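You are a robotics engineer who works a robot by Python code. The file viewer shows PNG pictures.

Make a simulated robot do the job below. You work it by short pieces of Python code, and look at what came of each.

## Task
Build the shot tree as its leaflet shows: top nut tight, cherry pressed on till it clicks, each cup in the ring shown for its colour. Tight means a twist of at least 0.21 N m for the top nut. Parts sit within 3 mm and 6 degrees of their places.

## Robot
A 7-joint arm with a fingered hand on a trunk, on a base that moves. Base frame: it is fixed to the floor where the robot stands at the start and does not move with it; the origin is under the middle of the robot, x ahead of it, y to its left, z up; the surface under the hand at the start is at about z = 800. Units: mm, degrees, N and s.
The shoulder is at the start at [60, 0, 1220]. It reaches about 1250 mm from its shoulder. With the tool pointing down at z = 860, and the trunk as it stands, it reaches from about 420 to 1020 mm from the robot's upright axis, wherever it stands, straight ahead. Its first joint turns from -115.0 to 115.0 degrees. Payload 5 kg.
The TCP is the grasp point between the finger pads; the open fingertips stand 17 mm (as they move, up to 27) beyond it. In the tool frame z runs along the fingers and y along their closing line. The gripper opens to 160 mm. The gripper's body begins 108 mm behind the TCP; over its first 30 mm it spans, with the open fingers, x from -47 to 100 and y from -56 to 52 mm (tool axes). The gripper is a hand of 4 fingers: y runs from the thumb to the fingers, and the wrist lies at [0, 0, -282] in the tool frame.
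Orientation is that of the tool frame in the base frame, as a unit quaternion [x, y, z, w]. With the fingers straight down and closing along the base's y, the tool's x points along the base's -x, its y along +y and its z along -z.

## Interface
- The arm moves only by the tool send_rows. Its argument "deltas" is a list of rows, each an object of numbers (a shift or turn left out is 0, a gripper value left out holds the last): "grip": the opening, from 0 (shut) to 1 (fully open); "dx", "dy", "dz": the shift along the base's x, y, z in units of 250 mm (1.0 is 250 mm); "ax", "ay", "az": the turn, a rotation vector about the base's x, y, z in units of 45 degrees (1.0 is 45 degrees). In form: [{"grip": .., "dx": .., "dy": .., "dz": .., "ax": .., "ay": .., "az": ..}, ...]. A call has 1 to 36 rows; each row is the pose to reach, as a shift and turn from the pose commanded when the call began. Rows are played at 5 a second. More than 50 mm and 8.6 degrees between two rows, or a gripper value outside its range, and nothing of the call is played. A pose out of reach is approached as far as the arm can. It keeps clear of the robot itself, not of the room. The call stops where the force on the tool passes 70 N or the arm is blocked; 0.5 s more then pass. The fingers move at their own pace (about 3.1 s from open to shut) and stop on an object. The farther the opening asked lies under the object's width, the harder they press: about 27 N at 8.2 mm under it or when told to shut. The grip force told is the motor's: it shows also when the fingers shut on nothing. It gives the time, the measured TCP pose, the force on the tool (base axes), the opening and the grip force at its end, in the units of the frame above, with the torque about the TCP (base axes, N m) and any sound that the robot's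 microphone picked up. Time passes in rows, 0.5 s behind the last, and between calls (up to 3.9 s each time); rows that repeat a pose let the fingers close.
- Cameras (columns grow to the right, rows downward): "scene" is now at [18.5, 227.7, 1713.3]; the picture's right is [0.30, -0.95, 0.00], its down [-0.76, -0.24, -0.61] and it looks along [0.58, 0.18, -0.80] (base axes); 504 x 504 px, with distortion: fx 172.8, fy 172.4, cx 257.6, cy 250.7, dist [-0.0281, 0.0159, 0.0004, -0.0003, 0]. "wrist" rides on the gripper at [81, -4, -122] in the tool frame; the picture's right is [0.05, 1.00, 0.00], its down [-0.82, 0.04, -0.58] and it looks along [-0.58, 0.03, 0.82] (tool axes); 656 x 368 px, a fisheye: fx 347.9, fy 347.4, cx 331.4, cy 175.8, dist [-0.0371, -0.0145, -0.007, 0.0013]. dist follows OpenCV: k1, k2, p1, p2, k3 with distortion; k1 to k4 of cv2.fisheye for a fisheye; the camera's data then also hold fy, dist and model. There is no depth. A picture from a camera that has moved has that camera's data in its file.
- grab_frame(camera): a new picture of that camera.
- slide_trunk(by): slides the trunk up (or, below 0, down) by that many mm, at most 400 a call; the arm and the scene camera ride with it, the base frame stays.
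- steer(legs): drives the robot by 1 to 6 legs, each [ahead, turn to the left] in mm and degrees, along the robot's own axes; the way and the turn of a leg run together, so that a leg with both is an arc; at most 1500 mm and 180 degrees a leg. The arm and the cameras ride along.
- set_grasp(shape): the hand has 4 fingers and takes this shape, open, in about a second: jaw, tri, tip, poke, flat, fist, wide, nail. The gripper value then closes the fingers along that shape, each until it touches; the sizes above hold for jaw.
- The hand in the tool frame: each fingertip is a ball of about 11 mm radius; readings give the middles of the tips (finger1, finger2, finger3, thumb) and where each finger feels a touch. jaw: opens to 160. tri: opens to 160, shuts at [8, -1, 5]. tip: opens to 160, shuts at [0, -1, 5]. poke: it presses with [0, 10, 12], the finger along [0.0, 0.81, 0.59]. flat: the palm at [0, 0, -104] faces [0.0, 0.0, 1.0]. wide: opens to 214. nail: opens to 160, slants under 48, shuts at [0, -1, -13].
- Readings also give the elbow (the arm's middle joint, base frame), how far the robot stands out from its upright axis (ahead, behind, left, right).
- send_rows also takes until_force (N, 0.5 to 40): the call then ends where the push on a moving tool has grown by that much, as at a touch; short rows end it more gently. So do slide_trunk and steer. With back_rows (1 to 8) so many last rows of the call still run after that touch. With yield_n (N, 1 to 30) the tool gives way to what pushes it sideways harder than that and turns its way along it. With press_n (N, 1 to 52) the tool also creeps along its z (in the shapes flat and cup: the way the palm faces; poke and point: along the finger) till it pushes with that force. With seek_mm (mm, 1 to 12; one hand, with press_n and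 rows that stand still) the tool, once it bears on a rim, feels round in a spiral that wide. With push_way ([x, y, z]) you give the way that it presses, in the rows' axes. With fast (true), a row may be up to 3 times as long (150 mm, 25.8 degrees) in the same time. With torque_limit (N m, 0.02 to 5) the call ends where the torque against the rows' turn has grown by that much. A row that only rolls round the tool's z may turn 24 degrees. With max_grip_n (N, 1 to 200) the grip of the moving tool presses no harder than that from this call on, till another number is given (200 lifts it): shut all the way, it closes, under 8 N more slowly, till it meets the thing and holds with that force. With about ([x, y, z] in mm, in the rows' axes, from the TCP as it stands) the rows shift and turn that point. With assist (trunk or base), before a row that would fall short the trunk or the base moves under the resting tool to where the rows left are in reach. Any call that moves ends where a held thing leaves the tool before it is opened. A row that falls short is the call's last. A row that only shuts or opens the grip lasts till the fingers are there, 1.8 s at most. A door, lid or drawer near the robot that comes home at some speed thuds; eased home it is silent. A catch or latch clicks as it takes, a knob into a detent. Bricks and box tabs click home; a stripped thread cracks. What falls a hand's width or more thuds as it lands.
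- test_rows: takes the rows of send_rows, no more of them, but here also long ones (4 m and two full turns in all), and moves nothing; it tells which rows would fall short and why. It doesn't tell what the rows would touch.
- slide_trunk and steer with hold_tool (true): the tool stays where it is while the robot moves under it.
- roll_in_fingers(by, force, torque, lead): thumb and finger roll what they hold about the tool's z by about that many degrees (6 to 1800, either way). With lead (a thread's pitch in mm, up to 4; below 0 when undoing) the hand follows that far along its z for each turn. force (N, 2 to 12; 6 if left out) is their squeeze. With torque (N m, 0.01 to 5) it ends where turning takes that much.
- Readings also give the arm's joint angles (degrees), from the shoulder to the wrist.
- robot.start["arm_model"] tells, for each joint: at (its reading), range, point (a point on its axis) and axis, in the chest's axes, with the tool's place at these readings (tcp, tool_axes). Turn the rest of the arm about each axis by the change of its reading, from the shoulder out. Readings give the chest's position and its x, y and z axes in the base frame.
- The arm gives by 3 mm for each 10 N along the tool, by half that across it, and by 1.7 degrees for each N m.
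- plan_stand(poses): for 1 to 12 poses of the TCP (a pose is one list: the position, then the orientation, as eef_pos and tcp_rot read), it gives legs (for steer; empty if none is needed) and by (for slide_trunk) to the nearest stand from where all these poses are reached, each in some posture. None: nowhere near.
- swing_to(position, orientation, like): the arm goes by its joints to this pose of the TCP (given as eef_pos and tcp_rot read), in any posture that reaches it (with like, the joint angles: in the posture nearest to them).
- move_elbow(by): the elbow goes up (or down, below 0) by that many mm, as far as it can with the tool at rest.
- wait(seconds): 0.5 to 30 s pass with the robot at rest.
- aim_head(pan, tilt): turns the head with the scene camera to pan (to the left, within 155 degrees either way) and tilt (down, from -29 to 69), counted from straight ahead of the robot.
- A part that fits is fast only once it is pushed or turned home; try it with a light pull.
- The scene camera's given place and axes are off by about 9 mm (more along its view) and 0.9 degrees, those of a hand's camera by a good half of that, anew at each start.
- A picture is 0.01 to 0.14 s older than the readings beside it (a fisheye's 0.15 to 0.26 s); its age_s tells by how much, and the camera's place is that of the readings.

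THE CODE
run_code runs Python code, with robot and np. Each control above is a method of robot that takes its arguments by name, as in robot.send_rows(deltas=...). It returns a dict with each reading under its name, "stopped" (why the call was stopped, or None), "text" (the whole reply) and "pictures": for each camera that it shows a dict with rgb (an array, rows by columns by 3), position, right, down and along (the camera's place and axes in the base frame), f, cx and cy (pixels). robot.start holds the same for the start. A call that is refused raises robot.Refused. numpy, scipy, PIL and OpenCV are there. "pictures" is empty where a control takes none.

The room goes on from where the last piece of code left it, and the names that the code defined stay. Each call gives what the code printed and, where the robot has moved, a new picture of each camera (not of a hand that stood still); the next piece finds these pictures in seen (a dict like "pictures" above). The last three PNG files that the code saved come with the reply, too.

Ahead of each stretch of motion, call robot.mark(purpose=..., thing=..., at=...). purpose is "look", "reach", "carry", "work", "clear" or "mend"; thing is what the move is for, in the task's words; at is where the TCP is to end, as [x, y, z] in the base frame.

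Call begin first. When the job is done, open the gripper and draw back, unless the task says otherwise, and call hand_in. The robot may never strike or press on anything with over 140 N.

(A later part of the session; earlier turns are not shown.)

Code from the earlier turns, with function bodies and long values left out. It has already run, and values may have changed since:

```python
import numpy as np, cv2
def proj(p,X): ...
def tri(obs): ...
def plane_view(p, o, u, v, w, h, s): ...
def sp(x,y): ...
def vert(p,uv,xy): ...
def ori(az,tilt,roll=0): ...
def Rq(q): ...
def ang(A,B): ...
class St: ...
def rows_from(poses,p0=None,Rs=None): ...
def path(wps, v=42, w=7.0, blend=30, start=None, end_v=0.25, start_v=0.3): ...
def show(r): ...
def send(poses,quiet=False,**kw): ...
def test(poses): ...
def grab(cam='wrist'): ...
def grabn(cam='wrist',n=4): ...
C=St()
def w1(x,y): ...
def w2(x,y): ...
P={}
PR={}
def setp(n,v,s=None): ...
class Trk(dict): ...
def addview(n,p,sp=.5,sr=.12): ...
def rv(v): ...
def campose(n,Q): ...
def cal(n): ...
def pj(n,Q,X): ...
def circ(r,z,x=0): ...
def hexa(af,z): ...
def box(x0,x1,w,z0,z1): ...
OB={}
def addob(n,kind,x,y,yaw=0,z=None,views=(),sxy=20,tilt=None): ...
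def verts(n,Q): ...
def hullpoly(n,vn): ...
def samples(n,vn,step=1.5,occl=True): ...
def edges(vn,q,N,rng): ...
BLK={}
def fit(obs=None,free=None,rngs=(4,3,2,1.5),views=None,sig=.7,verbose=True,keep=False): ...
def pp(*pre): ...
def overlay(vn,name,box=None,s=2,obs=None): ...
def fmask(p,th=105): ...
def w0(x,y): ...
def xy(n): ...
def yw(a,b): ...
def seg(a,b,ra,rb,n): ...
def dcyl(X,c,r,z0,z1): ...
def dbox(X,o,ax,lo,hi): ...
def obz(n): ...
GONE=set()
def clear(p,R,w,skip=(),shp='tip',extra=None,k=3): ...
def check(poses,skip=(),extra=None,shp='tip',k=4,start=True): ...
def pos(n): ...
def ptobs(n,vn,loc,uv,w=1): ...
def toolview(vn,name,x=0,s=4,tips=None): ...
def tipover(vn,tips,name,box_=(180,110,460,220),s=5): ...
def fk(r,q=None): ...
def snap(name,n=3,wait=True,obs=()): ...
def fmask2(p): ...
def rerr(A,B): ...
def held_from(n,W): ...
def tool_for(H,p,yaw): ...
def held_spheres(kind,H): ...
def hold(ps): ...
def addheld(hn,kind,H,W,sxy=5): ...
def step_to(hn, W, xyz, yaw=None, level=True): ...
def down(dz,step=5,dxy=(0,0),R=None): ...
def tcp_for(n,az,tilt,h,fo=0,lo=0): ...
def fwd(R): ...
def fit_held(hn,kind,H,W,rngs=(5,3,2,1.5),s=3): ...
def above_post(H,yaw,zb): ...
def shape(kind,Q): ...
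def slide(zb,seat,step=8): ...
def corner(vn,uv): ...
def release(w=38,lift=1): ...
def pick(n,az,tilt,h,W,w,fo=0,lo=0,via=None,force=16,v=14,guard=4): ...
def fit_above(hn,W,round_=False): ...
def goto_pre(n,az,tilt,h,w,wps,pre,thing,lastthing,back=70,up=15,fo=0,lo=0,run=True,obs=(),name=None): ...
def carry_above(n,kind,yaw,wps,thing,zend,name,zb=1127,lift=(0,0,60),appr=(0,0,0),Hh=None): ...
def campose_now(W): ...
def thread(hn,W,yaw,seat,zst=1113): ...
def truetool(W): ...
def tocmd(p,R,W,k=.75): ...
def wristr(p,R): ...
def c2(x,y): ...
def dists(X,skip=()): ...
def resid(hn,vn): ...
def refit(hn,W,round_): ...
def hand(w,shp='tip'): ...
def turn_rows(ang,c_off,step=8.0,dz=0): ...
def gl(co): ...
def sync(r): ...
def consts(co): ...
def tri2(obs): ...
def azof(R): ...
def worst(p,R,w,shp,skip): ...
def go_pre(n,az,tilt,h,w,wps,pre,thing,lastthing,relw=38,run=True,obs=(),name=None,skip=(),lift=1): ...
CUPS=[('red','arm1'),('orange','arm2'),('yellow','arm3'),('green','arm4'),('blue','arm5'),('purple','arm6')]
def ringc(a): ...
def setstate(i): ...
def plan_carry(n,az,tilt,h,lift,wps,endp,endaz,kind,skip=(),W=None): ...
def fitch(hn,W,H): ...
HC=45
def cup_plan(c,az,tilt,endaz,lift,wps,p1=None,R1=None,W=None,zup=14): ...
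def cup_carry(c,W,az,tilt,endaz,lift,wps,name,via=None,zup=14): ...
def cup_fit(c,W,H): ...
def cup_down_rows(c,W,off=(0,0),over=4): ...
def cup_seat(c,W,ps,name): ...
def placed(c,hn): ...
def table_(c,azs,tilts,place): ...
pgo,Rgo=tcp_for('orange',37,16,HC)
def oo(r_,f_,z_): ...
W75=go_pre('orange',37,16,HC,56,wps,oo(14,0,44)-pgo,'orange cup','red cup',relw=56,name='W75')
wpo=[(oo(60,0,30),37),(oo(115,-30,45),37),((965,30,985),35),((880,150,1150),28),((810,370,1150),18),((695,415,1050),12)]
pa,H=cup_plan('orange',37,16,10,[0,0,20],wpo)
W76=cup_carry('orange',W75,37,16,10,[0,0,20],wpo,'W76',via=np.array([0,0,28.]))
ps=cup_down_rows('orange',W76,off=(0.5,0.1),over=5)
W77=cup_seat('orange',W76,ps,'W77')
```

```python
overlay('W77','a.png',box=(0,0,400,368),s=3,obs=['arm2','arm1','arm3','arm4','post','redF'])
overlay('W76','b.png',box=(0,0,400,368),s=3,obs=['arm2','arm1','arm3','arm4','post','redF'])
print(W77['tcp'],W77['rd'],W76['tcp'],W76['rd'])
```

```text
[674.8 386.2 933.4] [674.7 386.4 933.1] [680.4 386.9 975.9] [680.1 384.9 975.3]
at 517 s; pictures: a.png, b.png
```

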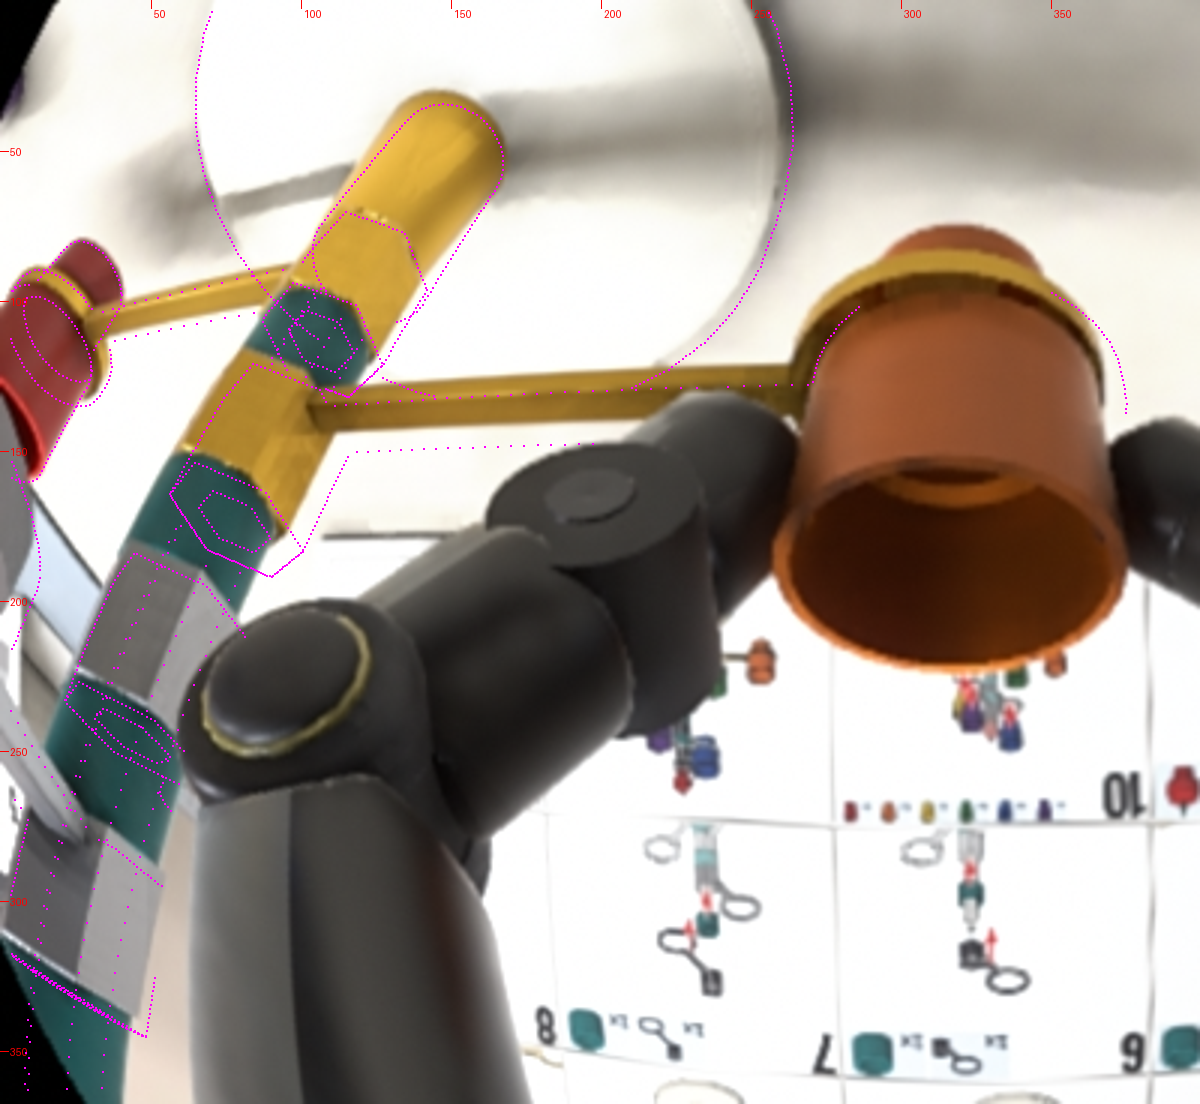

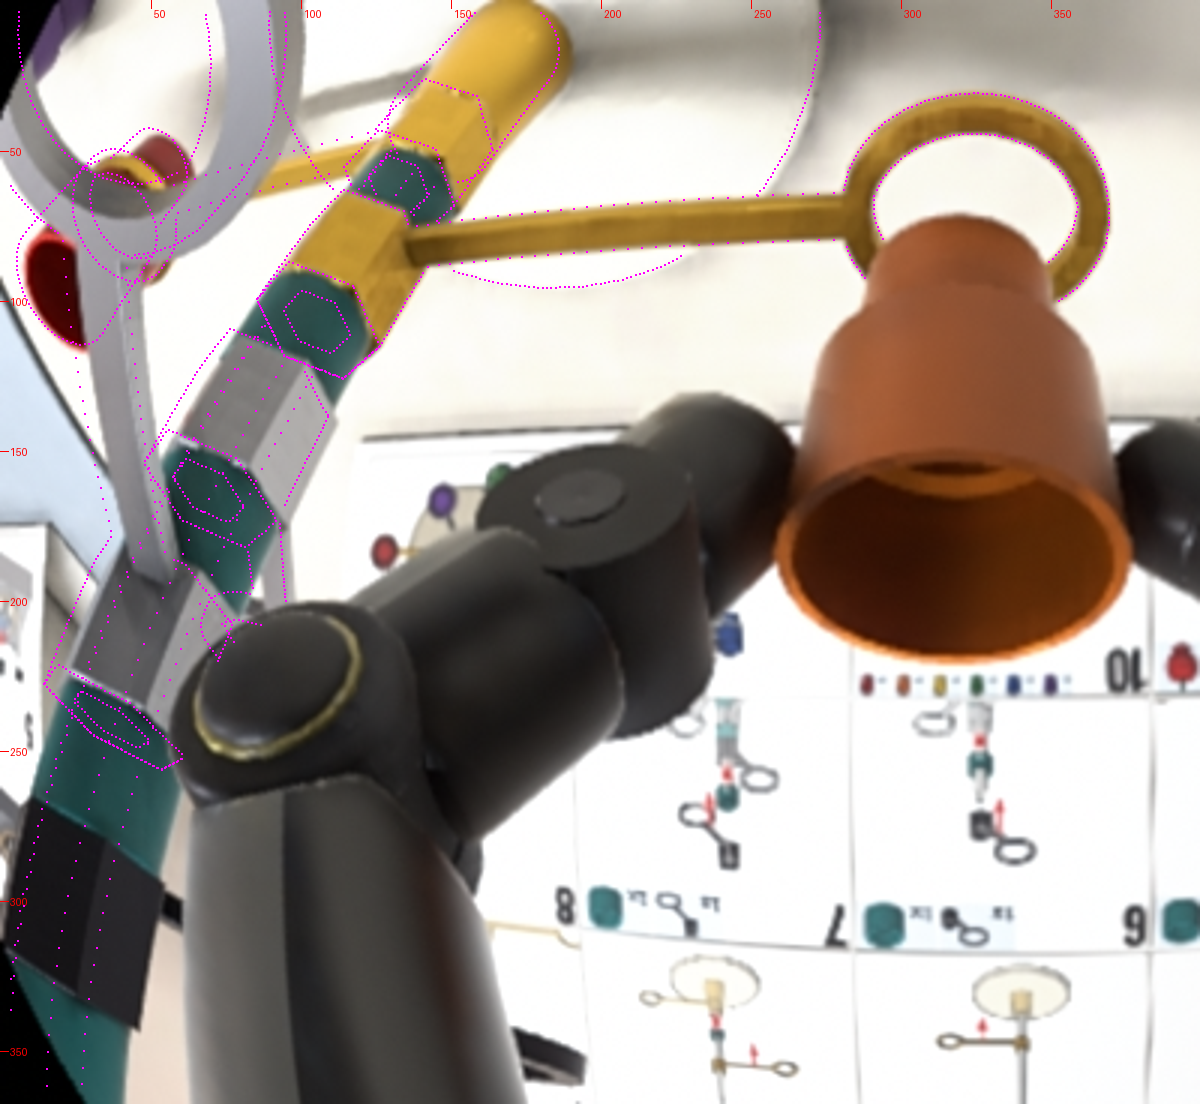

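```python
for a in ('arm1','arm2'):
    P[a+'.x'],P[a+'.y']=706.7,264.9;OB[a]['views']=[]
q=ringc('arm2');P['orangeF.x'],P['orangeF.y'],P['orangeF.z']=q[0],q[1],q[2]-25.8;GONE.discard('orangeF')
table_('yellow',range(60,150,10),(10,20),False)
table_('yellow',range(110,180,10),(10,20),True)
wps=[((660,392,985),None,56),((560,440,1010),(25,16),56),((480,300,1010),(55,16),56),((520,120,990),(90,18),56)]
ps=go_pre('yellow',100,18,HC,56,wps,70,'yellow cup','orange cup',relw=56,run=False)
for p_,R_,g_ in ps: print(p_,clear(p_,R_,g_,k=2))
```

```text
yellow   10  13 blue     26 purple   27 purple   28 table    28 table    28 table    28 table    28 table    28 table  
yellow   20  16 blue     23 table    23 table    23 table    23 table    23 table    23 table    23 table    23 table  
             60          70          80          90         100         110         120         130         140        
yellowF  10   5 arm6     13 arm6     28 arm6     47 arm5     41 arm5     34 arm5     24 arm5   
yellowF  20   5 arm6     15 arm6     32 arm6     47 arm5     41 arm5     36 arm5     31 arm5   
            110         120         130         140         150         160         170        
rows 21 clear [(0.9, 'orangeF', 'th_0', 0), (9.3, 'arm2', 'th_0', 0), (22.4, 'arm4', 'th_1', 3), (38.2, 's3', 'th_1', 0), (38.6, 'arm3', 'th_1', 0)]
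rows 16 clear [(42.6, 'arm4', 'th_0', 3), (46.8, 'yellow', 'f2_0', 14), (57.6, 'purple', 'th_0', 14), (63.0, 'orangeF', 'th_0', 0), (67.2, 'arm6', 'th_1', 8)]
would fall short: row 13, 14, 15, 16, 17 (row 13: joint 4 at its end (1 is at the shoulder); short by 12.0 mm and 2.0 degrees; another posture of the arm reaches the last pose; with assist the robot looks for a place from which the rows are in reach)
fingertips at the last pose, as now bent (base frame): [[490.0, 44.0, 906.0], [556.0, 86.0, 912.0], [481.0, 100.0, 925.0], [614.0, 96.0, 913.0]]
rows 8 clear [(32.8, 'purple', 'th_1', 6), (33.0, 'table', 'f2_0', 6), (57.8, 'redF', 'th_1', 6), (61.7, 'blue', 'f2_0', 6)]
[674.3 388.1 935. ] [(6.0, 'orangeF', 'th_0'), (9.6, 'arm2', 'th_0')]
[674.3 388.1 935.5] [(6.0, 'orangeF', 'th_0'), (10.1, 'arm2', 'th_0')]
[671.  389.  946.9] [(5.0, 'orangeF', 'th_0'), (21.7, 'arm2', 'th_0')]
[663.4 391.2 970.8] [(16.9, 'orangeF', 'th_0'), (25.3, 'arm4', 'th_1')]
[637.6 402.7 990.6] [(29.1, 'arm4', 'th_1'), (35.9, 'orangeF', 'th_0')]
[603.  419.3 999.3] [(41.5, 'arm4', 'th_1'), (55.5, 'orangeF', 'th_0')]
[ 573.   425.2 1005.8] [(54.2, 'arm4', 'th_1'), (78.5, 'orangeF', 'th_0')]
[ 548.3  413.5 1009.3] [(55.0, 'arm4', 'th_0'), (97.3, 'orangeF', 'th_0')]
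[ 528.9  385.6 1010. ] [(45.7, 'arm4', 'th_0'), (105.1, 'arm6', 'th_1')]
[ 511.3  354.8 1010. ] [(43.0, 'arm4', 'th_0'), (94.3, 'arm6', 'th_1')]
[ 496.9  323.9 1009.5] [(48.4, 'arm4', 'th_0'), (87.4, 'arm6', 'th_1')]
[ 489.8  291.9 1008. ] [(56.2, 'arm4', 'th_0'), (80.0, 'arm6', 'th_1')]
[ 490.1  258.8 1005.3] [(65.7, 'arm4', 'th_0'), (72.6, 'arm6', 'th_1')]
[ 496.7  225.  1001.7] [(67.3, 'arm6', 'th_1'), (78.2, 'arm4', 'th_0')]
[504.2 191.1 997.9] [(70.0, 'arm6', 'th_1'), (96.6, 'arm4', 'th_0')]
[511.9 157.  993.9] [(80.7, 'arm6', 'th_1'), (119.1, 'arm4', 'th_0')]
[524.3 128.1 983.5] [(85.6, 'arm6', 'palm'), (108.5, 'yellow', 'th_0')]
[542.9 109.  963.9] [(85.5, 'arm6', 'palm'), (88.9, 'yellow', 'th_0')]
[563.4  98.5 940.6] [(65.7, 'yellow', 'th_0'), (86.2, 'arm6', 'palm')]
[577.   91.7 925.1] [(52.6, 'yellow', 'th_0'), (67.2, 'purple', 'th_0')]
[583.2  88.6 918. ] [(46.8, 'yellow', 'f2_0'), (57.6, 'purple', 'th_0')]
at 517 s; pictures: scene, wrist
```

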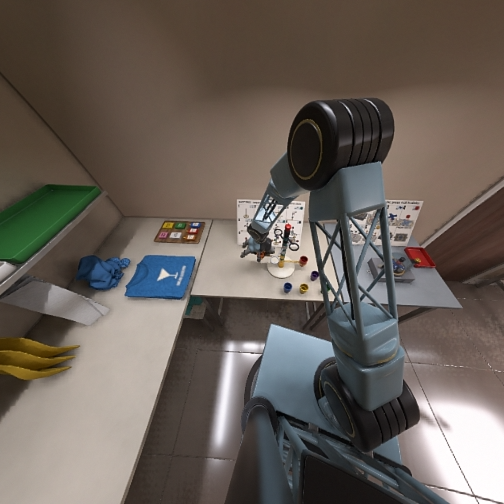

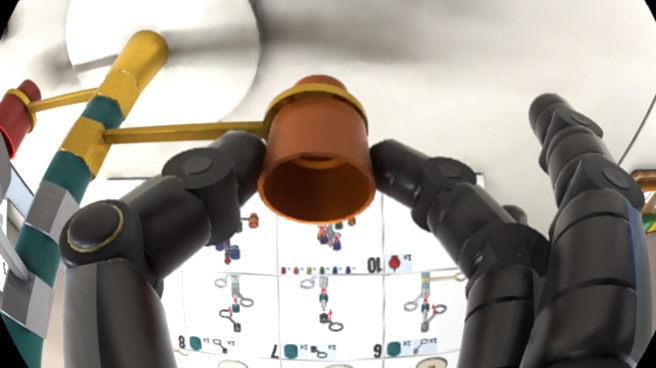

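```python
wps=[((670,388,985),None,56),((590,430,1040),(25,8),56),((515,300,1030),(55,2),56),((535,140,1000),(85,6),56)]
ps=go_pre('yellow',100,14,HC,56,wps,70,'yellow cup','orange cup',relw=56,run=False)
for p_,R_,g_ in ps: print(p_,clear(p_,R_,g_,k=2))
pgy,Rgy=tcp_for('yellow',100,14,HC)
for eaz in (130,138):
    wpy=[((650,40,960),108),((800,90,1030),122)]
    pa,H=cup_plan('yellow',100,14,eaz,[0,0,60],wpy)
    test(ps[2::2]+[(pgy,Rgy,56)]+pa+[(pa[-1][0]-[0,0,42],pa[-1][1],40)])
```

```text
rows 20 clear [(0.9, 'orangeF', 'th_0', 0), (9.3, 'arm2', 'th_0', 0), (23.3, 'arm4', 'th_1', 2), (30.2, 'arm6', 'th_1', 13), (38.2, 's3', 'th_1', 0)]
rows 15 clear [(26.9, 'arm4', 'th_0', 4), (30.2, 'arm6', 'th_1', 7), (47.3, 'yellow', 'f2_0', 13), (60.7, 'purple', 'th_0', 13), (72.8, 'orangeF', 'th_0', 0)]
every row is in reach
fingertips at the last pose, as now bent (base frame): [[490.0, 49.0, 910.0], [556.0, 91.0, 913.0], [480.0, 106.0, 925.0], [614.0, 100.0, 915.0]]
rows 8 clear [(33.0, 'table', 'f2_0', 6), (35.0, 'purple', 'th_1', 6), (57.0, 'redF', 'th_1', 6), (61.8, 'blue', 'f2_0', 6)]
[674.3 388.1 935. ] [(6.0, 'orangeF', 'th_0'), (9.6, 'arm2', 'th_0')]
[674.3 388.1 935.5] [(6.0, 'orangeF', 'th_0'), (10.1, 'arm2', 'th_0')]
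[673.3 388.1 947.5] [(6.0, 'orangeF', 'th_0'), (22.1, 'arm2', 'th_0')]
[670.1 388.5 972.8] [(19.5, 'orangeF', 'th_0'), (30.2, 'arm4', 'th_1')]
[648.5 399.3 999.8] [(38.0, 'arm4', 'th_1'), (43.1, 'orangeF', 'th_0')]
[ 619.1  414.2 1019.8] [(50.3, 'arm4', 'th_0'), (66.3, 'orangeF', 'th_0')]
[ 594.5  415.5 1032.5] [(55.8, 'arm4', 'th_0'), (86.1, 'orangeF', 'th_0')]
[ 573.4  399.5 1037.2] [(48.3, 'arm4', 'th_0'), (94.1, 'arm6', 'th_1')]
[ 556.1  371.3 1035.5] [(33.7, 'arm4', 'th_0'), (76.7, 'arm6', 'th_1')]
[ 539.8  342.4 1033.2] [(27.7, 'arm4', 'th_0'), (62.8, 'arm6', 'th_1')]
[ 527.6  311.8 1030. ] [(29.2, 'arm4', 'th_0'), (50.5, 'arm6', 'th_1')]
[ 521.6  280.  1025.6] [(37.6, 'arm4', 'th_0'), (39.4, 'arm6', 'th_1')]
[ 521.7  247.2 1020.1] [(31.5, 'arm6', 'th_1'), (51.8, 'arm4', 'th_0')]
[ 526.   212.2 1013.5] [(32.3, 'arm6', 'th_1'), (72.6, 'arm4', 'th_0')]
[ 530.6  176.7 1006.5] [(45.5, 'arm6', 'th_1'), (98.3, 'arm4', 'th_0')]
[539.1 145.8 992.8] [(50.0, 'arm6', 'palm'), (117.9, 'yellow', 'th_0')]
[552.7 123.  969.9] [(54.3, 'arm6', 'palm'), (94.6, 'yellow', 'th_0')]
[567.8 107.8 944.2] [(64.6, 'arm6', 'palm'), (69.2, 'yellow', 'th_0')]
[577.8  98.  927.2] [(54.4, 'yellow', 'th_0'), (70.1, 'purple', 'th_0')]
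[582.4  93.6 919.5] [(47.3, 'yellow', 'f2_0'), (60.7, 'purple', 'th_0')]
rows 16 clear [(14.7, 'arm3', 'held', 14), (19.3, 'table', 'held', 0), (34.3, 'arm6', 'idle-30', 13), (38.6, 'purple', 'held', 3), (41.7, 'arm5', 'gidle-30', 14), (42.6, 'arm4', 'gidle-30', 14)]
every row is in reach
fingertips at the last pose, as now bent (base frame): [[745.0, 148.0, 966.0], [781.0, 217.0, 970.0], [707.0, 192.0, 981.0], [826.0, 255.0, 971.0]]
rows 16 clear [(14.7, 'arm3', 'held', 14), (19.3, 'table', 'held', 0), (38.6, 'purple', 'held', 3), (45.3, 'arm5', 'held', 13), (46.3, 'blue', 'held', 0), (48.4, 'arm6', 'idle-30', 13)]
every row is in reach
fingertips at the last pose, as now bent (base frame): [[757.0, 141.0, 966.0], [783.0, 214.0, 970.0], [714.0, 180.0, 981.0], [823.0, 258.0, 971.0]]
at 517 s; pictures: scene, wrist
```

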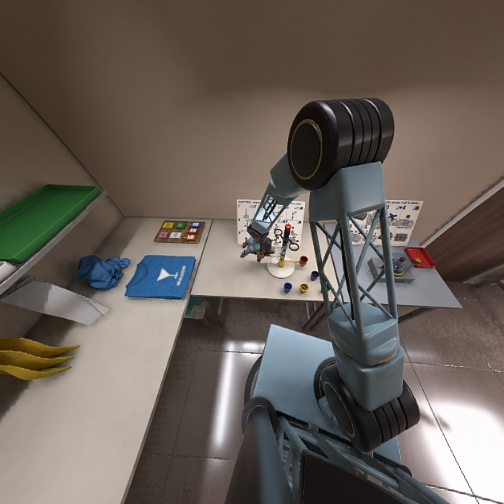

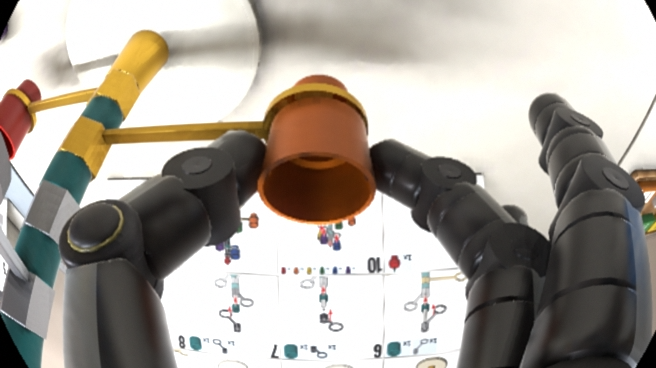

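```python
wps=[((670,388,985),None,56),((585,435,1042),(25,8),56),((503,300,1035),(55,0),56),((526,140,1000),(85,4),56)]
ps=go_pre('yellow',100,14,HC,56,wps,70,'yellow cup','orange cup',relw=56,run=False)
tt=robot.test_rows(deltas=rows_from(ps))['text']
if 'every row is in reach' in tt:
    W78=go_pre('yellow',100,14,HC,56,wps,70,'yellow cup','orange cup',relw=56,name='W78',obs=('blue',))
```

```text
rows 20 clear [(0.9, 'orangeF', 'th_0', 0), (9.3, 'arm2', 'th_0', 0), (23.3, 'arm4', 'th_1', 2), (38.2, 's3', 'th_1', 0), (38.6, 'arm3', 'th_1', 0)]
rows 15 clear [(36.7, 'arm4', 'th_0', 4), (38.8, 'arm6', 'th_1', 7), (47.3, 'yellow', 'f2_0', 13), (60.7, 'purple', 'th_0', 13), (74.5, 'orangeF', 'th_0', 0)]
every row is in reach
fingertips at the last pose, as now bent (base frame): [[490.0, 49.0, 910.0], [556.0, 91.0, 913.0], [480.0, 106.0, 925.0], [614.0, 100.0, 915.0]]
rows 8 clear [(33.0, 'table', 'f2_0', 6), (35.0, 'purple', 'th_1', 6), (57.0, 'redF', 'th_1', 6), (61.8, 'blue', 'f2_0', 6)]
rows 20 clear [(0.9, 'orangeF', 'th_0', 0), (9.3, 'arm2', 'th_0', 0), (23.3, 'arm4', 'th_1', 2), (38.2, 's3', 'th_1', 0), (38.6, 'arm3', 'th_1', 0)]
rows 15 clear [(36.7, 'arm4', 'th_0', 4), (38.8, 'arm6', 'th_1', 7), (47.3, 'yellow', 'f2_0', 13), (60.7, 'purple', 'th_0', 13), (74.5, 'orangeF', 'th_0', 0)]
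every row is in reach
fingertips at the last pose, as now bent (base frame): [[490.0, 49.0, 910.0], [556.0, 91.0, 913.0], [480.0, 106.0, 925.0], [614.0, 100.0, 915.0]]
rows 8 clear [(33.0, 'table', 'f2_0', 6), (35.0, 'purple', 'th_1', 6), (57.0, 'redF', 'th_1', 6), (61.8, 'blue', 'f2_0', 6)]
t 523.8 pos [583.3  94.8 920. ] cmd [582.4  93.6 919.5] dR 0.43 F [0.4, 0.9, -0.3] T [0.0, 0.01, 0.02] w 54.6 ff 0.1 stopped None
  q [35.7, 39.4, 44.6, 136.8, -39.9, 19.4, -149.6] tips [[29.7, 124.1, -14.7], [0.5, 38.0, 6.6], [-29.7, 123.8, -13.6], [-0.6, -39.7, 3.8]]
  > joints allow a turn about the tool's z of: [360.0, -50.0]
yellow/W78 0.82 blue/W78 0.36
W78.tx=-0.42(0.36) W78.rx=-0.03(0.09) W78.ty=0.29(0.36) W78.ry=-0.09(0.08) W78.tz=0.03(0.42) W78.rz=-0.00(0.11)
yellow.x=580.15(0.23) yellow.y=111.52(0.26)
bias [1.4 1.  0.3] [0.2 0.1 0.2] [456.5, -169.1, 1586.5]
at 524 s; pictures: scene, wrist, a.png
```

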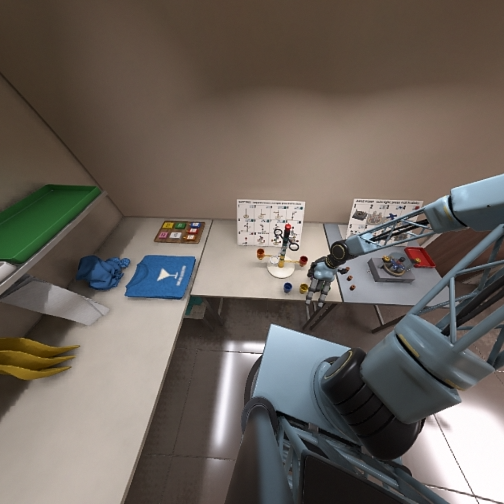

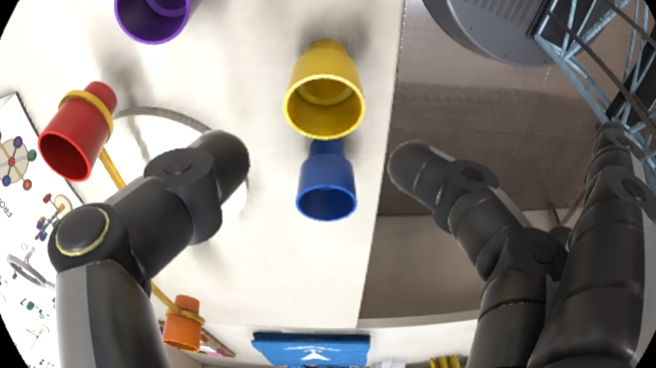

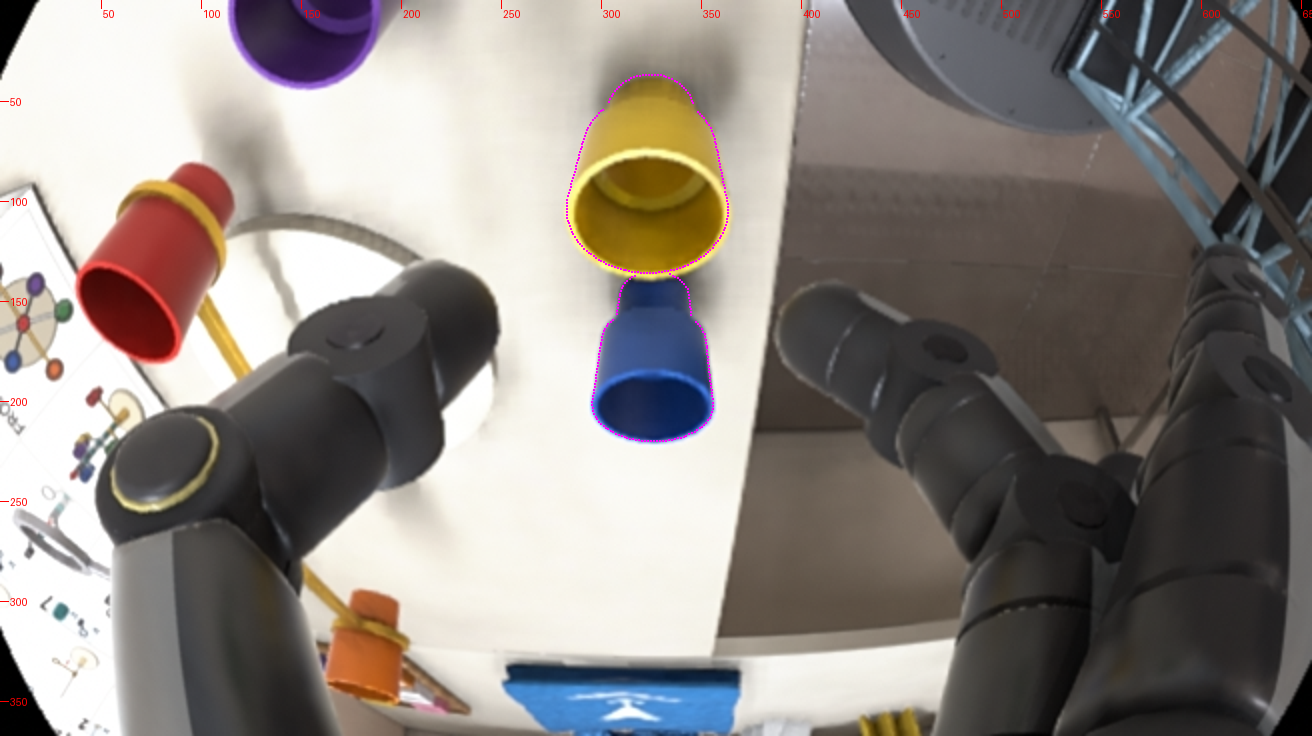

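```python
wpy=[((650,40,960),108),((800,90,1030),122)]
W79=cup_carry('yellow',W78,100,14,137,[0,0,60],wpy,'W79')
```

```text
t 528.0 pos [578.4 109.2 852.3] cmd [578.4 109.2 851. ] dR 0.23 F [0.4, 0.2, -0.6] T [-0.01, 0.03, 0.03] w 54.6 ff 0.0 stopped None
  q [21.3, 43.7, 29.5, 136.4, -46.6, 8.6, -141.9] tips [[30.0, 122.9, -14.1], [0.5, 38.0, 6.6], [-29.7, 123.8, -13.6], [-0.6, -39.7, 3.8]]
  > joints allow a turn about the tool's z of: [360.0, -60.0]
rows 16 clear [(14.0, 'arm3', 'held', 14), (18.6, 'table', 'held', 0), (38.6, 'purple', 'held', 3), (45.5, 'arm5', 'held', 13), (46.2, 'arm6', 'idle-30', 13), (47.0, 'blue', 'held', 0)]
t 529.5 pos [578.3 109.1 852.3] cmd [578.4 109.2 851. ] dR 0.23 F [-0.6, -0.2, 0.6] T [0.0, 0.02, 0.02] w 38.2 ff 9.3 stopped None
  q [21.3, 43.8, 29.5, 136.4, -46.6, 8.6, -141.9] tips [[30.2, 108.0, -1.7], [-0.1, 28.8, 6.0], [-30.1, 105.5, -0.2], [-0.2, -30.4, 4.4]]
  > mean force: [0.29, 0.23, 0.2]
  > touch: [-, [0.9, 21.7, 5.0], -, [-1.9, -22.2, 4.3]]
  > joints allow a turn about the tool's z of: [360.0, -60.0]
t 533.3 pos [ 801.4  233.5 1018.6] cmd [ 801.4  233.  1017.4] dR 0.19 F [-0.2, 0.0, -0.3] T [0.01, -0.01, 0.0] w 38.1 ff 8.5 stopped None
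  q [27.3, 65.5, 72.5, 94.1, -51.2, 70.2, -172.1] tips [[29.6, 101.8, 2.4], [-0.1, 28.8, 6.0], [-30.0, 104.7, 1.4], [-0.1, -31.9, 4.6]]
  > touch: [-, [1.4, 21.0, 5.2], -, [-2.4, -22.2, 3.7]]
  > joints allow a turn about the tool's z of: [360.0, -10.0]
arm3/W79 0.56 h79/W79 0.57
arm3.x=705.76(0.25) arm3.y=265.77(0.35) arm3.a=-16.88(0.22) arm3.z=950.53(0.46)
h79.x=800.30(0.23) h79.y=237.31(0.25) h79.z=970.75(0.30) h79.u=1.75(0.54) h79.v=0.83(0.58)
ring [801.  236.9 955.2] cup off [-0.7  0.4 15.6]
cup axis at the pinch, in tool [-0.4  0.1  4.7]
at 534 s; pictures: scene, wrist, a.png
```

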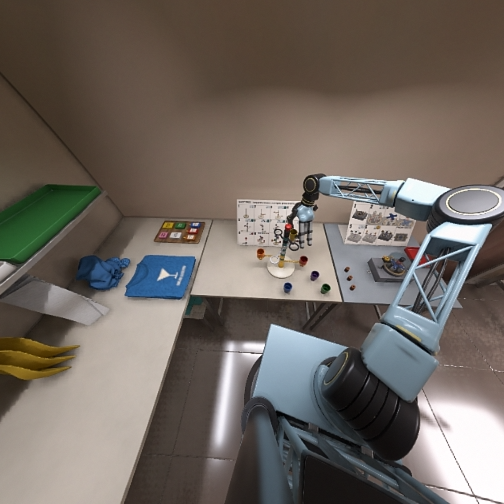

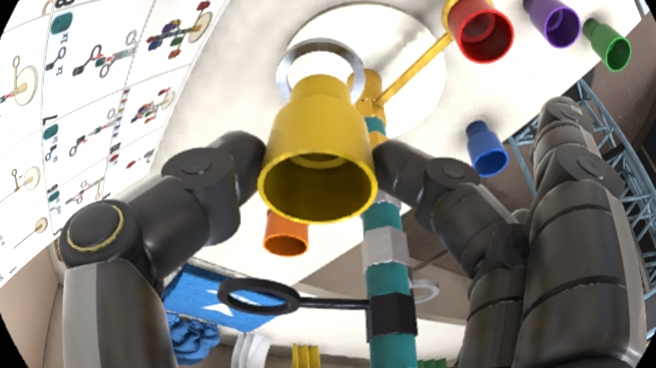

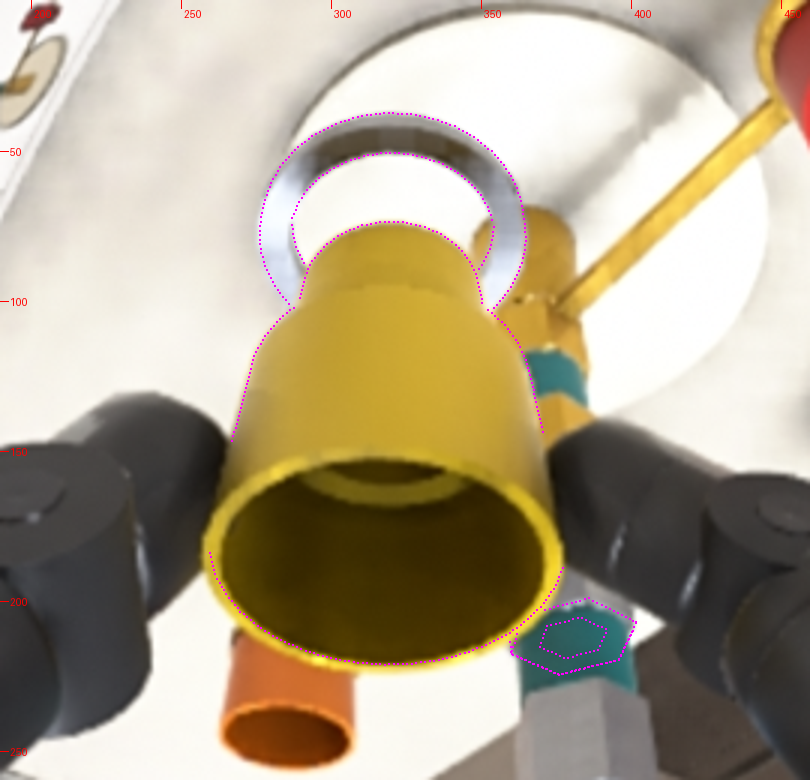

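```python
def cup_refit(c,W,ts=(1,2,3,4)):
    a=dict(CUPS)[c];vn=W['name'];hn='h'+vn[1:];o,Rc=campose(vn,P)
    keys=[k for k in P if k.startswith(hn+'.')];base={k:P[k] for k in keys};out=[]
    ctr=pos(hn)+rv([P[hn+'.u'],P[hn+'.v'],0])@[0,0,28];ray_=(o-ctr)/np.linalg.norm(o-ctr)
    for t_ in (0,)+tuple(ts):
        for lev in (0,1):
            P.update(base)
            if lev: P[hn+'.u']=P[hn+'.v']=0
            b=ctr+t_*ray_-rv([P[hn+'.u'],P[hn+'.v'],0])@[0,0,28]
            P[hn+'.x'],P[hn+'.y'],P[hn+'.z']=b
            fit([hn],rngs=(2,1.5,1.2),free=lambda k:k.startswith(hn+'.'),verbose=False)
            fn,w,t=BLK[hn,vn];e=fn(P);sc=np.sum(np.exp(-(e/.5)**2)*(w>0))
            out.append((sc,{k:P[k] for k in keys}))
    out.sort(key=lambda x:-x[0])
    for sc,q in out[:6]: print(round(sc,1),[round(float(q[hn+'.'+k]),1) for k in 'xyzuv'])
    P.update(out[0][1]);print('cup off',pos(hn)-ringc(a));Hh=held_from(hn,W);print('in tool',Hh[0]+Hh[1]@[0,0,HC])
    overlay(vn,'a.png',box=(230,10,420,240),s=4,obs=[a,hn])
cup_refit('yellow',W79)
```

```text
169.7 [801.2, 236.2, 972.8, 0.4, 0.3]
169.5 [801.2, 236.3, 972.8, 0.4, 0.3]
167.4 [801.2, 236.3, 972.8, 0.4, 0.3]
167.1 [801.2, 236.2, 972.8, 0.3, 0.3]
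126.8 [800.3, 237.3, 970.7, 1.8, 0.8]
126.5 [800.3, 237.3, 970.7, 1.8, 0.8]
cup off [ 0.2 -0.6 17.6]
in tool [-0.5 -0.2  2.6]
at 534 s; pictures: a.png
```

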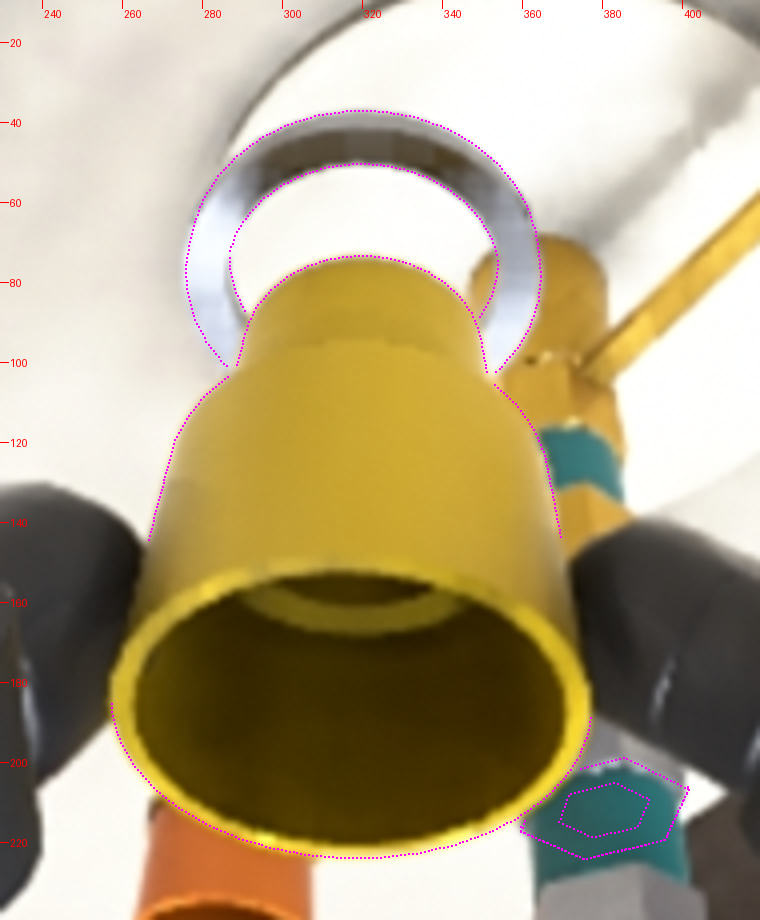

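```python
def cup_seat(c,W,ps,name):
    a=dict(CUPS)[c];hn0='h'+W['name'][1:];H=held_from(hn0,W)
    r=send(ps,until_force=1.6)
    Wn=snap(name);hn='h'+name[1:]
    rn='r'+name[1:];addob(rn,OB[a]['kind'],P[a+'.x'],P[a+'.y'],P[a+'.a'],z=(P[a+'.z'],1.0),views=[name],sxy=2);GONE.add(rn);PR[rn+'.a']=(P[a+'.a'],0.3)
    fit([rn],rngs=(6,5,4,3,2,1.5),free=lambda k:k.startswith(rn+'.'))
    OB[rn]['views']=[]
    addheld(hn,'cup',H,Wn,2)
    fit([hn],rngs=(3,2,1.5),free=lambda k:k.startswith(hn+'.'))
    pp(hn);print('seat error',pos(hn)-ringc(rn)+[0,0,25.8],'vs model ring',pos(hn)-ringc(a)+[0,0,25.8],'F',C.r.get('mean force'))
    overlay(name,'a.png',box=(200,30,440,240),s=4,obs=[rn,hn]);return Wn
ps=cup_down_rows('yellow',W79,over=5);test(ps)
W80=cup_seat('yellow',W79,ps,'W80')
```

```text
every row is in reach
fingertips at the last pose, as now bent (base frame): [[754.0, 141.0, 959.0], [781.0, 214.0, 963.0], [709.0, 178.0, 975.0], [823.0, 258.0, 964.0]]
t 536.3 pos [802.3 234.4 977.2] cmd [802.3 234.4 977.2] dR 0.00 F [0.7, 0.1, 1.5] T [-0.01, -0.01, -0.01] w 38.1 ff 9.3 stopped stopped in row 10: the force on the tool changed by as much as was asked; the commanded pose now lies on the row's line, as far along as the tool got
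  q [26.5, 67.9, 70.2, 94.6, -53.6, 67.6, -171.7] tips [[29.6, 101.8, 2.4], [-0.1, 28.8, 6.0], [-29.8, 104.7, 0.4], [-0.1, -31.9, 4.6]]
  > touch: [-, [1.1, 20.8, 4.2], -, [-2.1, -22.6, 3.8]]
  > joints allow a turn about the tool's z of: [360.0, -10.0]
  > stopped in row 10: the force on the tool changed by as much as was asked; the commanded pose now lies on the row's line, as far along as the tool got
r80/W80 0.65
h80/W80 0.40
h80.x=801.60(0.24) h80.y=236.54(0.23) h80.z=931.13(0.24) h80.u=1.03(0.47) h80.v=0.86(0.49)
seat error [-0.2  0.2  1.9] vs model ring [ 0.6 -0.3  1.8] F [0.39, -0.29, 0.75]
at 537 s; pictures: scene, wrist, a.png
```

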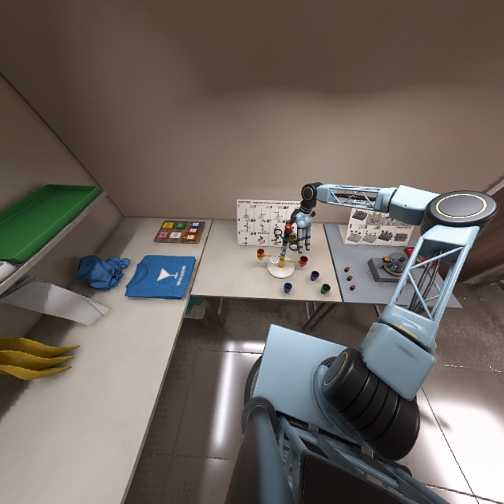

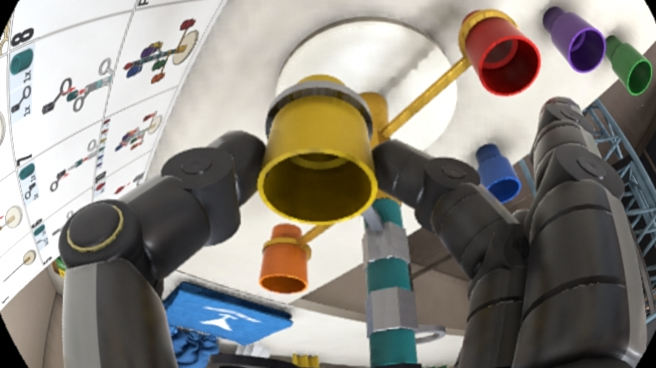

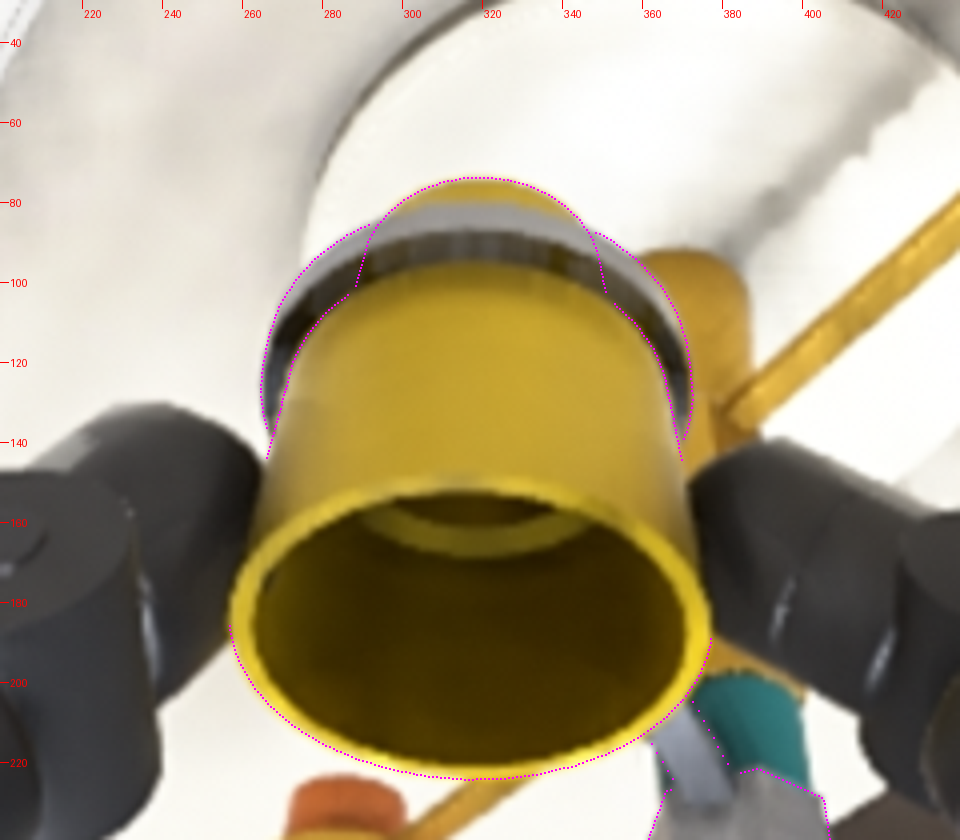

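```python
def placed2(c):
    a=dict(CUPS)[c];P[a+'.x'],P[a+'.y']=706.7,264.9;OB[a]['views']=[]
    q=ringc(a);P[c+'F.x'],P[c+'F.y'],P[c+'F.z']=q[0],q[1],q[2]-25.8;GONE.discard(c+'F');GONE.add(c)
P['arm3.a']=-17.3;placed2('yellow')
table_('green',range(0,100,10),(5,14),False)
table_('green',range(-60,20,10),(5,14),True)
wps=[((815,222,1035),None,56),((790,70,1030),(108,14),56),((665,-15,980),(72,10),56)]
ps=go_pre('green',55,8,HC,56,wps,70,'green cup','yellow cup',relw=56,run=False)
for p_,R_,g_ in ps: print(p_,clear(p_,R_,g_,k=2))
pgg,Rgg=tcp_for('green',55,8,HC)
wpg=[((570,60,1000),32),((545,230,1110),-12)]
pa,H=cup_plan('green',55,8,-28,[0,0,60],wpg)
test(ps[2::2]+[(pgg,Rgg,56)]+pa+[(pa[-1][0]-[0,0,42],pa[-1][1],40)])
```

```text
green     5  10 purple   25 purple   30 table    30 table    30 table    30 table    30 table    30 table    30 table    30 table  
green    14  12 purple   26 table    26 table    26 table    26 table    26 table    26 table    26 table    26 table    26 table  
              0          10          20          30          40          50          60          70          80          90        
greenF    5  -1 arm5     18 arm5     38 nutF     36 arm6     27 arm6     16 arm6      5 arm6     -3 arm6   
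greenF   14   2 arm5     22 arm5     40 arm5     38 arm6     33 arm6     24 arm6     14 arm6      4 arm6   
            -60         -50         -40         -30         -20         -10           0          10        
rows 18 clear [(1.1, 'yellowF', 'f2_0', 0), (8.8, 'arm3', 'f2_0', 0), (47.8, 'green', 'f2_0', 17), (54.2, 'nutF', 'palm', 1), (54.6, 'arm6', 'palm', 0)]
rows 13 clear [(47.8, 'green', 'f2_0', 11), (48.9, 'yellowF', 'th_0', 0), (73.8, 'arm3', 'th_0', 0), (82.3, 'arm6', 'idle-30', 0), (89.1, 'purple', 'th_0', 11)]
every row is in reach
fingertips at the last pose, as now bent (base frame): [[506.0, 24.0, 914.0], [582.0, 8.0, 915.0], [536.0, 75.0, 925.0], [632.0, -28.0, 917.0]]
rows 8 clear [(33.0, 'table', 'f2_0', 6), (61.7, 'purple', 'th_0', 6), (78.2, 'blue', 'idle-30', 6), (109.6, 'bush0', 'th_1', 6)]
[802.3 234.4 977.7] [(7.0, 'yellowF', 'f2_0'), (12.6, 'arm3', 'f2_0')]
[802.3 234.4 978.2] [(7.0, 'yellowF', 'f2_0'), (12.9, 'arm3', 'f2_0')]
[804.9 231.9 989.8] [(7.2, 'yellowF', 'f2_0'), (22.7, 'arm3', 'f2_0')]
[ 810.4  226.2 1014.4] [(18.2, 'yellowF', 'f2_0'), (46.0, 'arm3', 'f2_0')]
[ 811.9  204.5 1033.6] [(34.3, 'yellowF', 'th_0'), (64.7, 'arm6', 'idle-30')]
[ 806.3  168.9 1033.3] [(42.4, 'yellowF', 'th_0'), (69.7, 'arm3', 'th_0')]
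[ 800.4  133.2 1032.1] [(66.3, 'yellowF', 'th_0'), (86.1, 'arm3', 'th_0')]
[ 792.8  102.2 1030. ] [(94.1, 'yellowF', 'th_0'), (108.0, 'arm6', 'idle-30')]
[ 779.9   75.5 1025.5] [(119.0, 'arm6', 'idle-30'), (120.0, 'yellowF', 'th_0')]
[ 761.3   52.9 1018.4] [(124.9, 'redF', 'f2_0'), (127.3, 'arm6', 'idle-30')]
[ 737.9   34.6 1009.1] [(128.8, 'redF', 'f2_0'), (133.6, 'purple', 'f2_0')]
[714.5  18.7 999.8] [(125.0, 'purple', 'f2_0'), (131.2, 'green', 'f2_0')]
[691.    2.7 990.3] [(115.7, 'green', 'f2_0'), (119.3, 'purple', 'f2_0')]
[667.   -8.9 977.2] [(100.6, 'green', 'f2_0'), (113.7, 'purple', 'f2_0')]
[644.1 -12.9 959. ] [(82.4, 'green', 'f2_0'), (105.9, 'purple', 'f2_0')]
[624.4 -11.3 939.6] [(63.1, 'green', 'f2_0'), (95.4, 'purple', 'th_0')]
[611.5 -10.2 926.8] [(51.9, 'green', 'f2_0'), (90.4, 'purple', 'th_0')]
[605.6  -9.7 921. ] [(47.8, 'green', 'f2_0'), (89.1, 'purple', 'th_0')]
rows 16 clear [(14.6, 'arm4', 'held', 14), (19.7, 'table', 'held', 0), (36.7, 'arm6', 'th_0', 13), (51.1, 'purple', 'held', 0), (54.1, 'cherryF', 'palm', 14), (61.8, 'arm5', 'gidle-30', 14)]
every row is in reach
fingertips at the last pose, as now bent (base frame): [[633.0, 399.0, 1013.0], [626.0, 321.0, 1014.0], [687.0, 375.0, 1025.0], [597.0, 268.0, 1016.0]]
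at 537 s; pictures: scene, wrist
```

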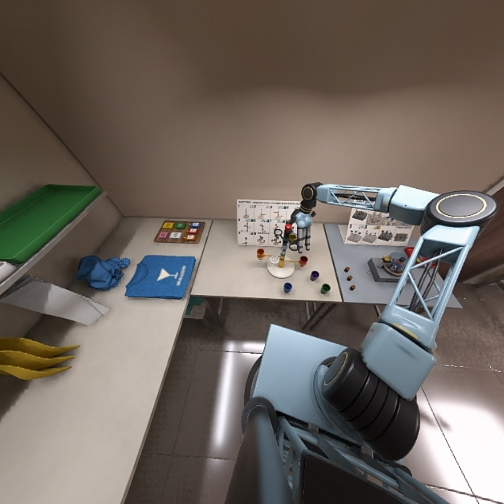

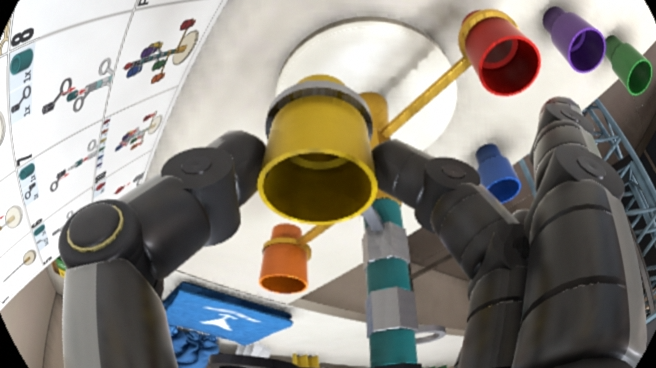

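```python
W81=go_pre('green',50,10,HC,56,wps,70,'green cup','yellow cup',relw=56,name='W81',obs=('purple',))
pa,H=cup_plan('green',50,10,-32,[0,0,60],wpg)
test([tcp_for('green',50,10,HC)+(56,)]+pa+[(pa[-1][0]-[0,0,42],pa[-1][1],40)])
```

```text
rows 19 clear [(1.1, 'yellowF', 'f2_0', 0), (8.8, 'arm3', 'f2_0', 0), (47.6, 'green', 'f2_0', 18), (54.2, 'nutF', 'palm', 1), (54.6, 'arm6', 'palm', 0)]
rows 14 clear [(47.6, 'green', 'f2_0', 12), (47.6, 'yellowF', 'th_0', 0), (72.9, 'arm3', 'th_0', 0), (81.3, 'arm6', 'idle-30', 0), (93.4, 'purple', 'th_0', 12)]
every row is in reach
fingertips at the last pose, as now bent (base frame): [[507.0, 32.0, 912.0], [581.0, 8.0, 914.0], [542.0, 79.0, 926.0], [628.0, -31.0, 916.0]]
rows 8 clear [(33.0, 'table', 'f2_0', 6), (65.1, 'purple', 'th_0', 6), (69.8, 'blue', 'idle-30', 6), (106.1, 'bush0', 'th_1', 6)]
t 542.3 pos [602.4 -10.3 920.2] cmd [603.3 -11.  920.5] dR 0.41 F [0.6, -0.6, 1.3] T [-0.02, -0.04, 0.02] w 55.0 ff 0.0 stopped None
  q [45.5, 36.7, 43.2, 139.9, -68.0, 16.5, -83.2] tips [[29.1, 123.4, -14.4], [0.1, 38.1, 6.6], [-30.0, 125.6, -14.9], [0.5, -41.1, 4.1]]
  > joints allow a turn about the tool's z of: [360.0, -100.0]
green/W81 0.72 purple/W81 0.36
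W81.tx=-0.23(0.35) W81.rx=0.20(0.08) W81.ty=-0.55(0.34) W81.ry=0.02(0.08) W81.tz=-0.12(0.38) W81.rz=-0.03(0.10)
green.x=612.38(0.21) green.y=-1.53(0.22)
bias [-0.4  1.4  1.5] [0.3 0.1 0.3] [410.5, -208.4, 1603.0]
rows 16 clear [(14.6, 'arm4', 'held', 14), (19.8, 'table', 'held', 0), (37.0, 'arm6', 'held', 12), (51.1, 'purple', 'held', 0), (56.0, 'arm5', 'gidle-30', 14), (56.7, 'cherryF', 'palm', 14)]
every row is in reach
fingertips at the last pose, as now bent (base frame): [[649.0, 418.0, 1030.0], [632.0, 328.0, 1013.0], [700.0, 388.0, 1040.0], [590.0, 261.0, 1016.0]]
at 543 s; pictures: scene, wrist, a.png
```

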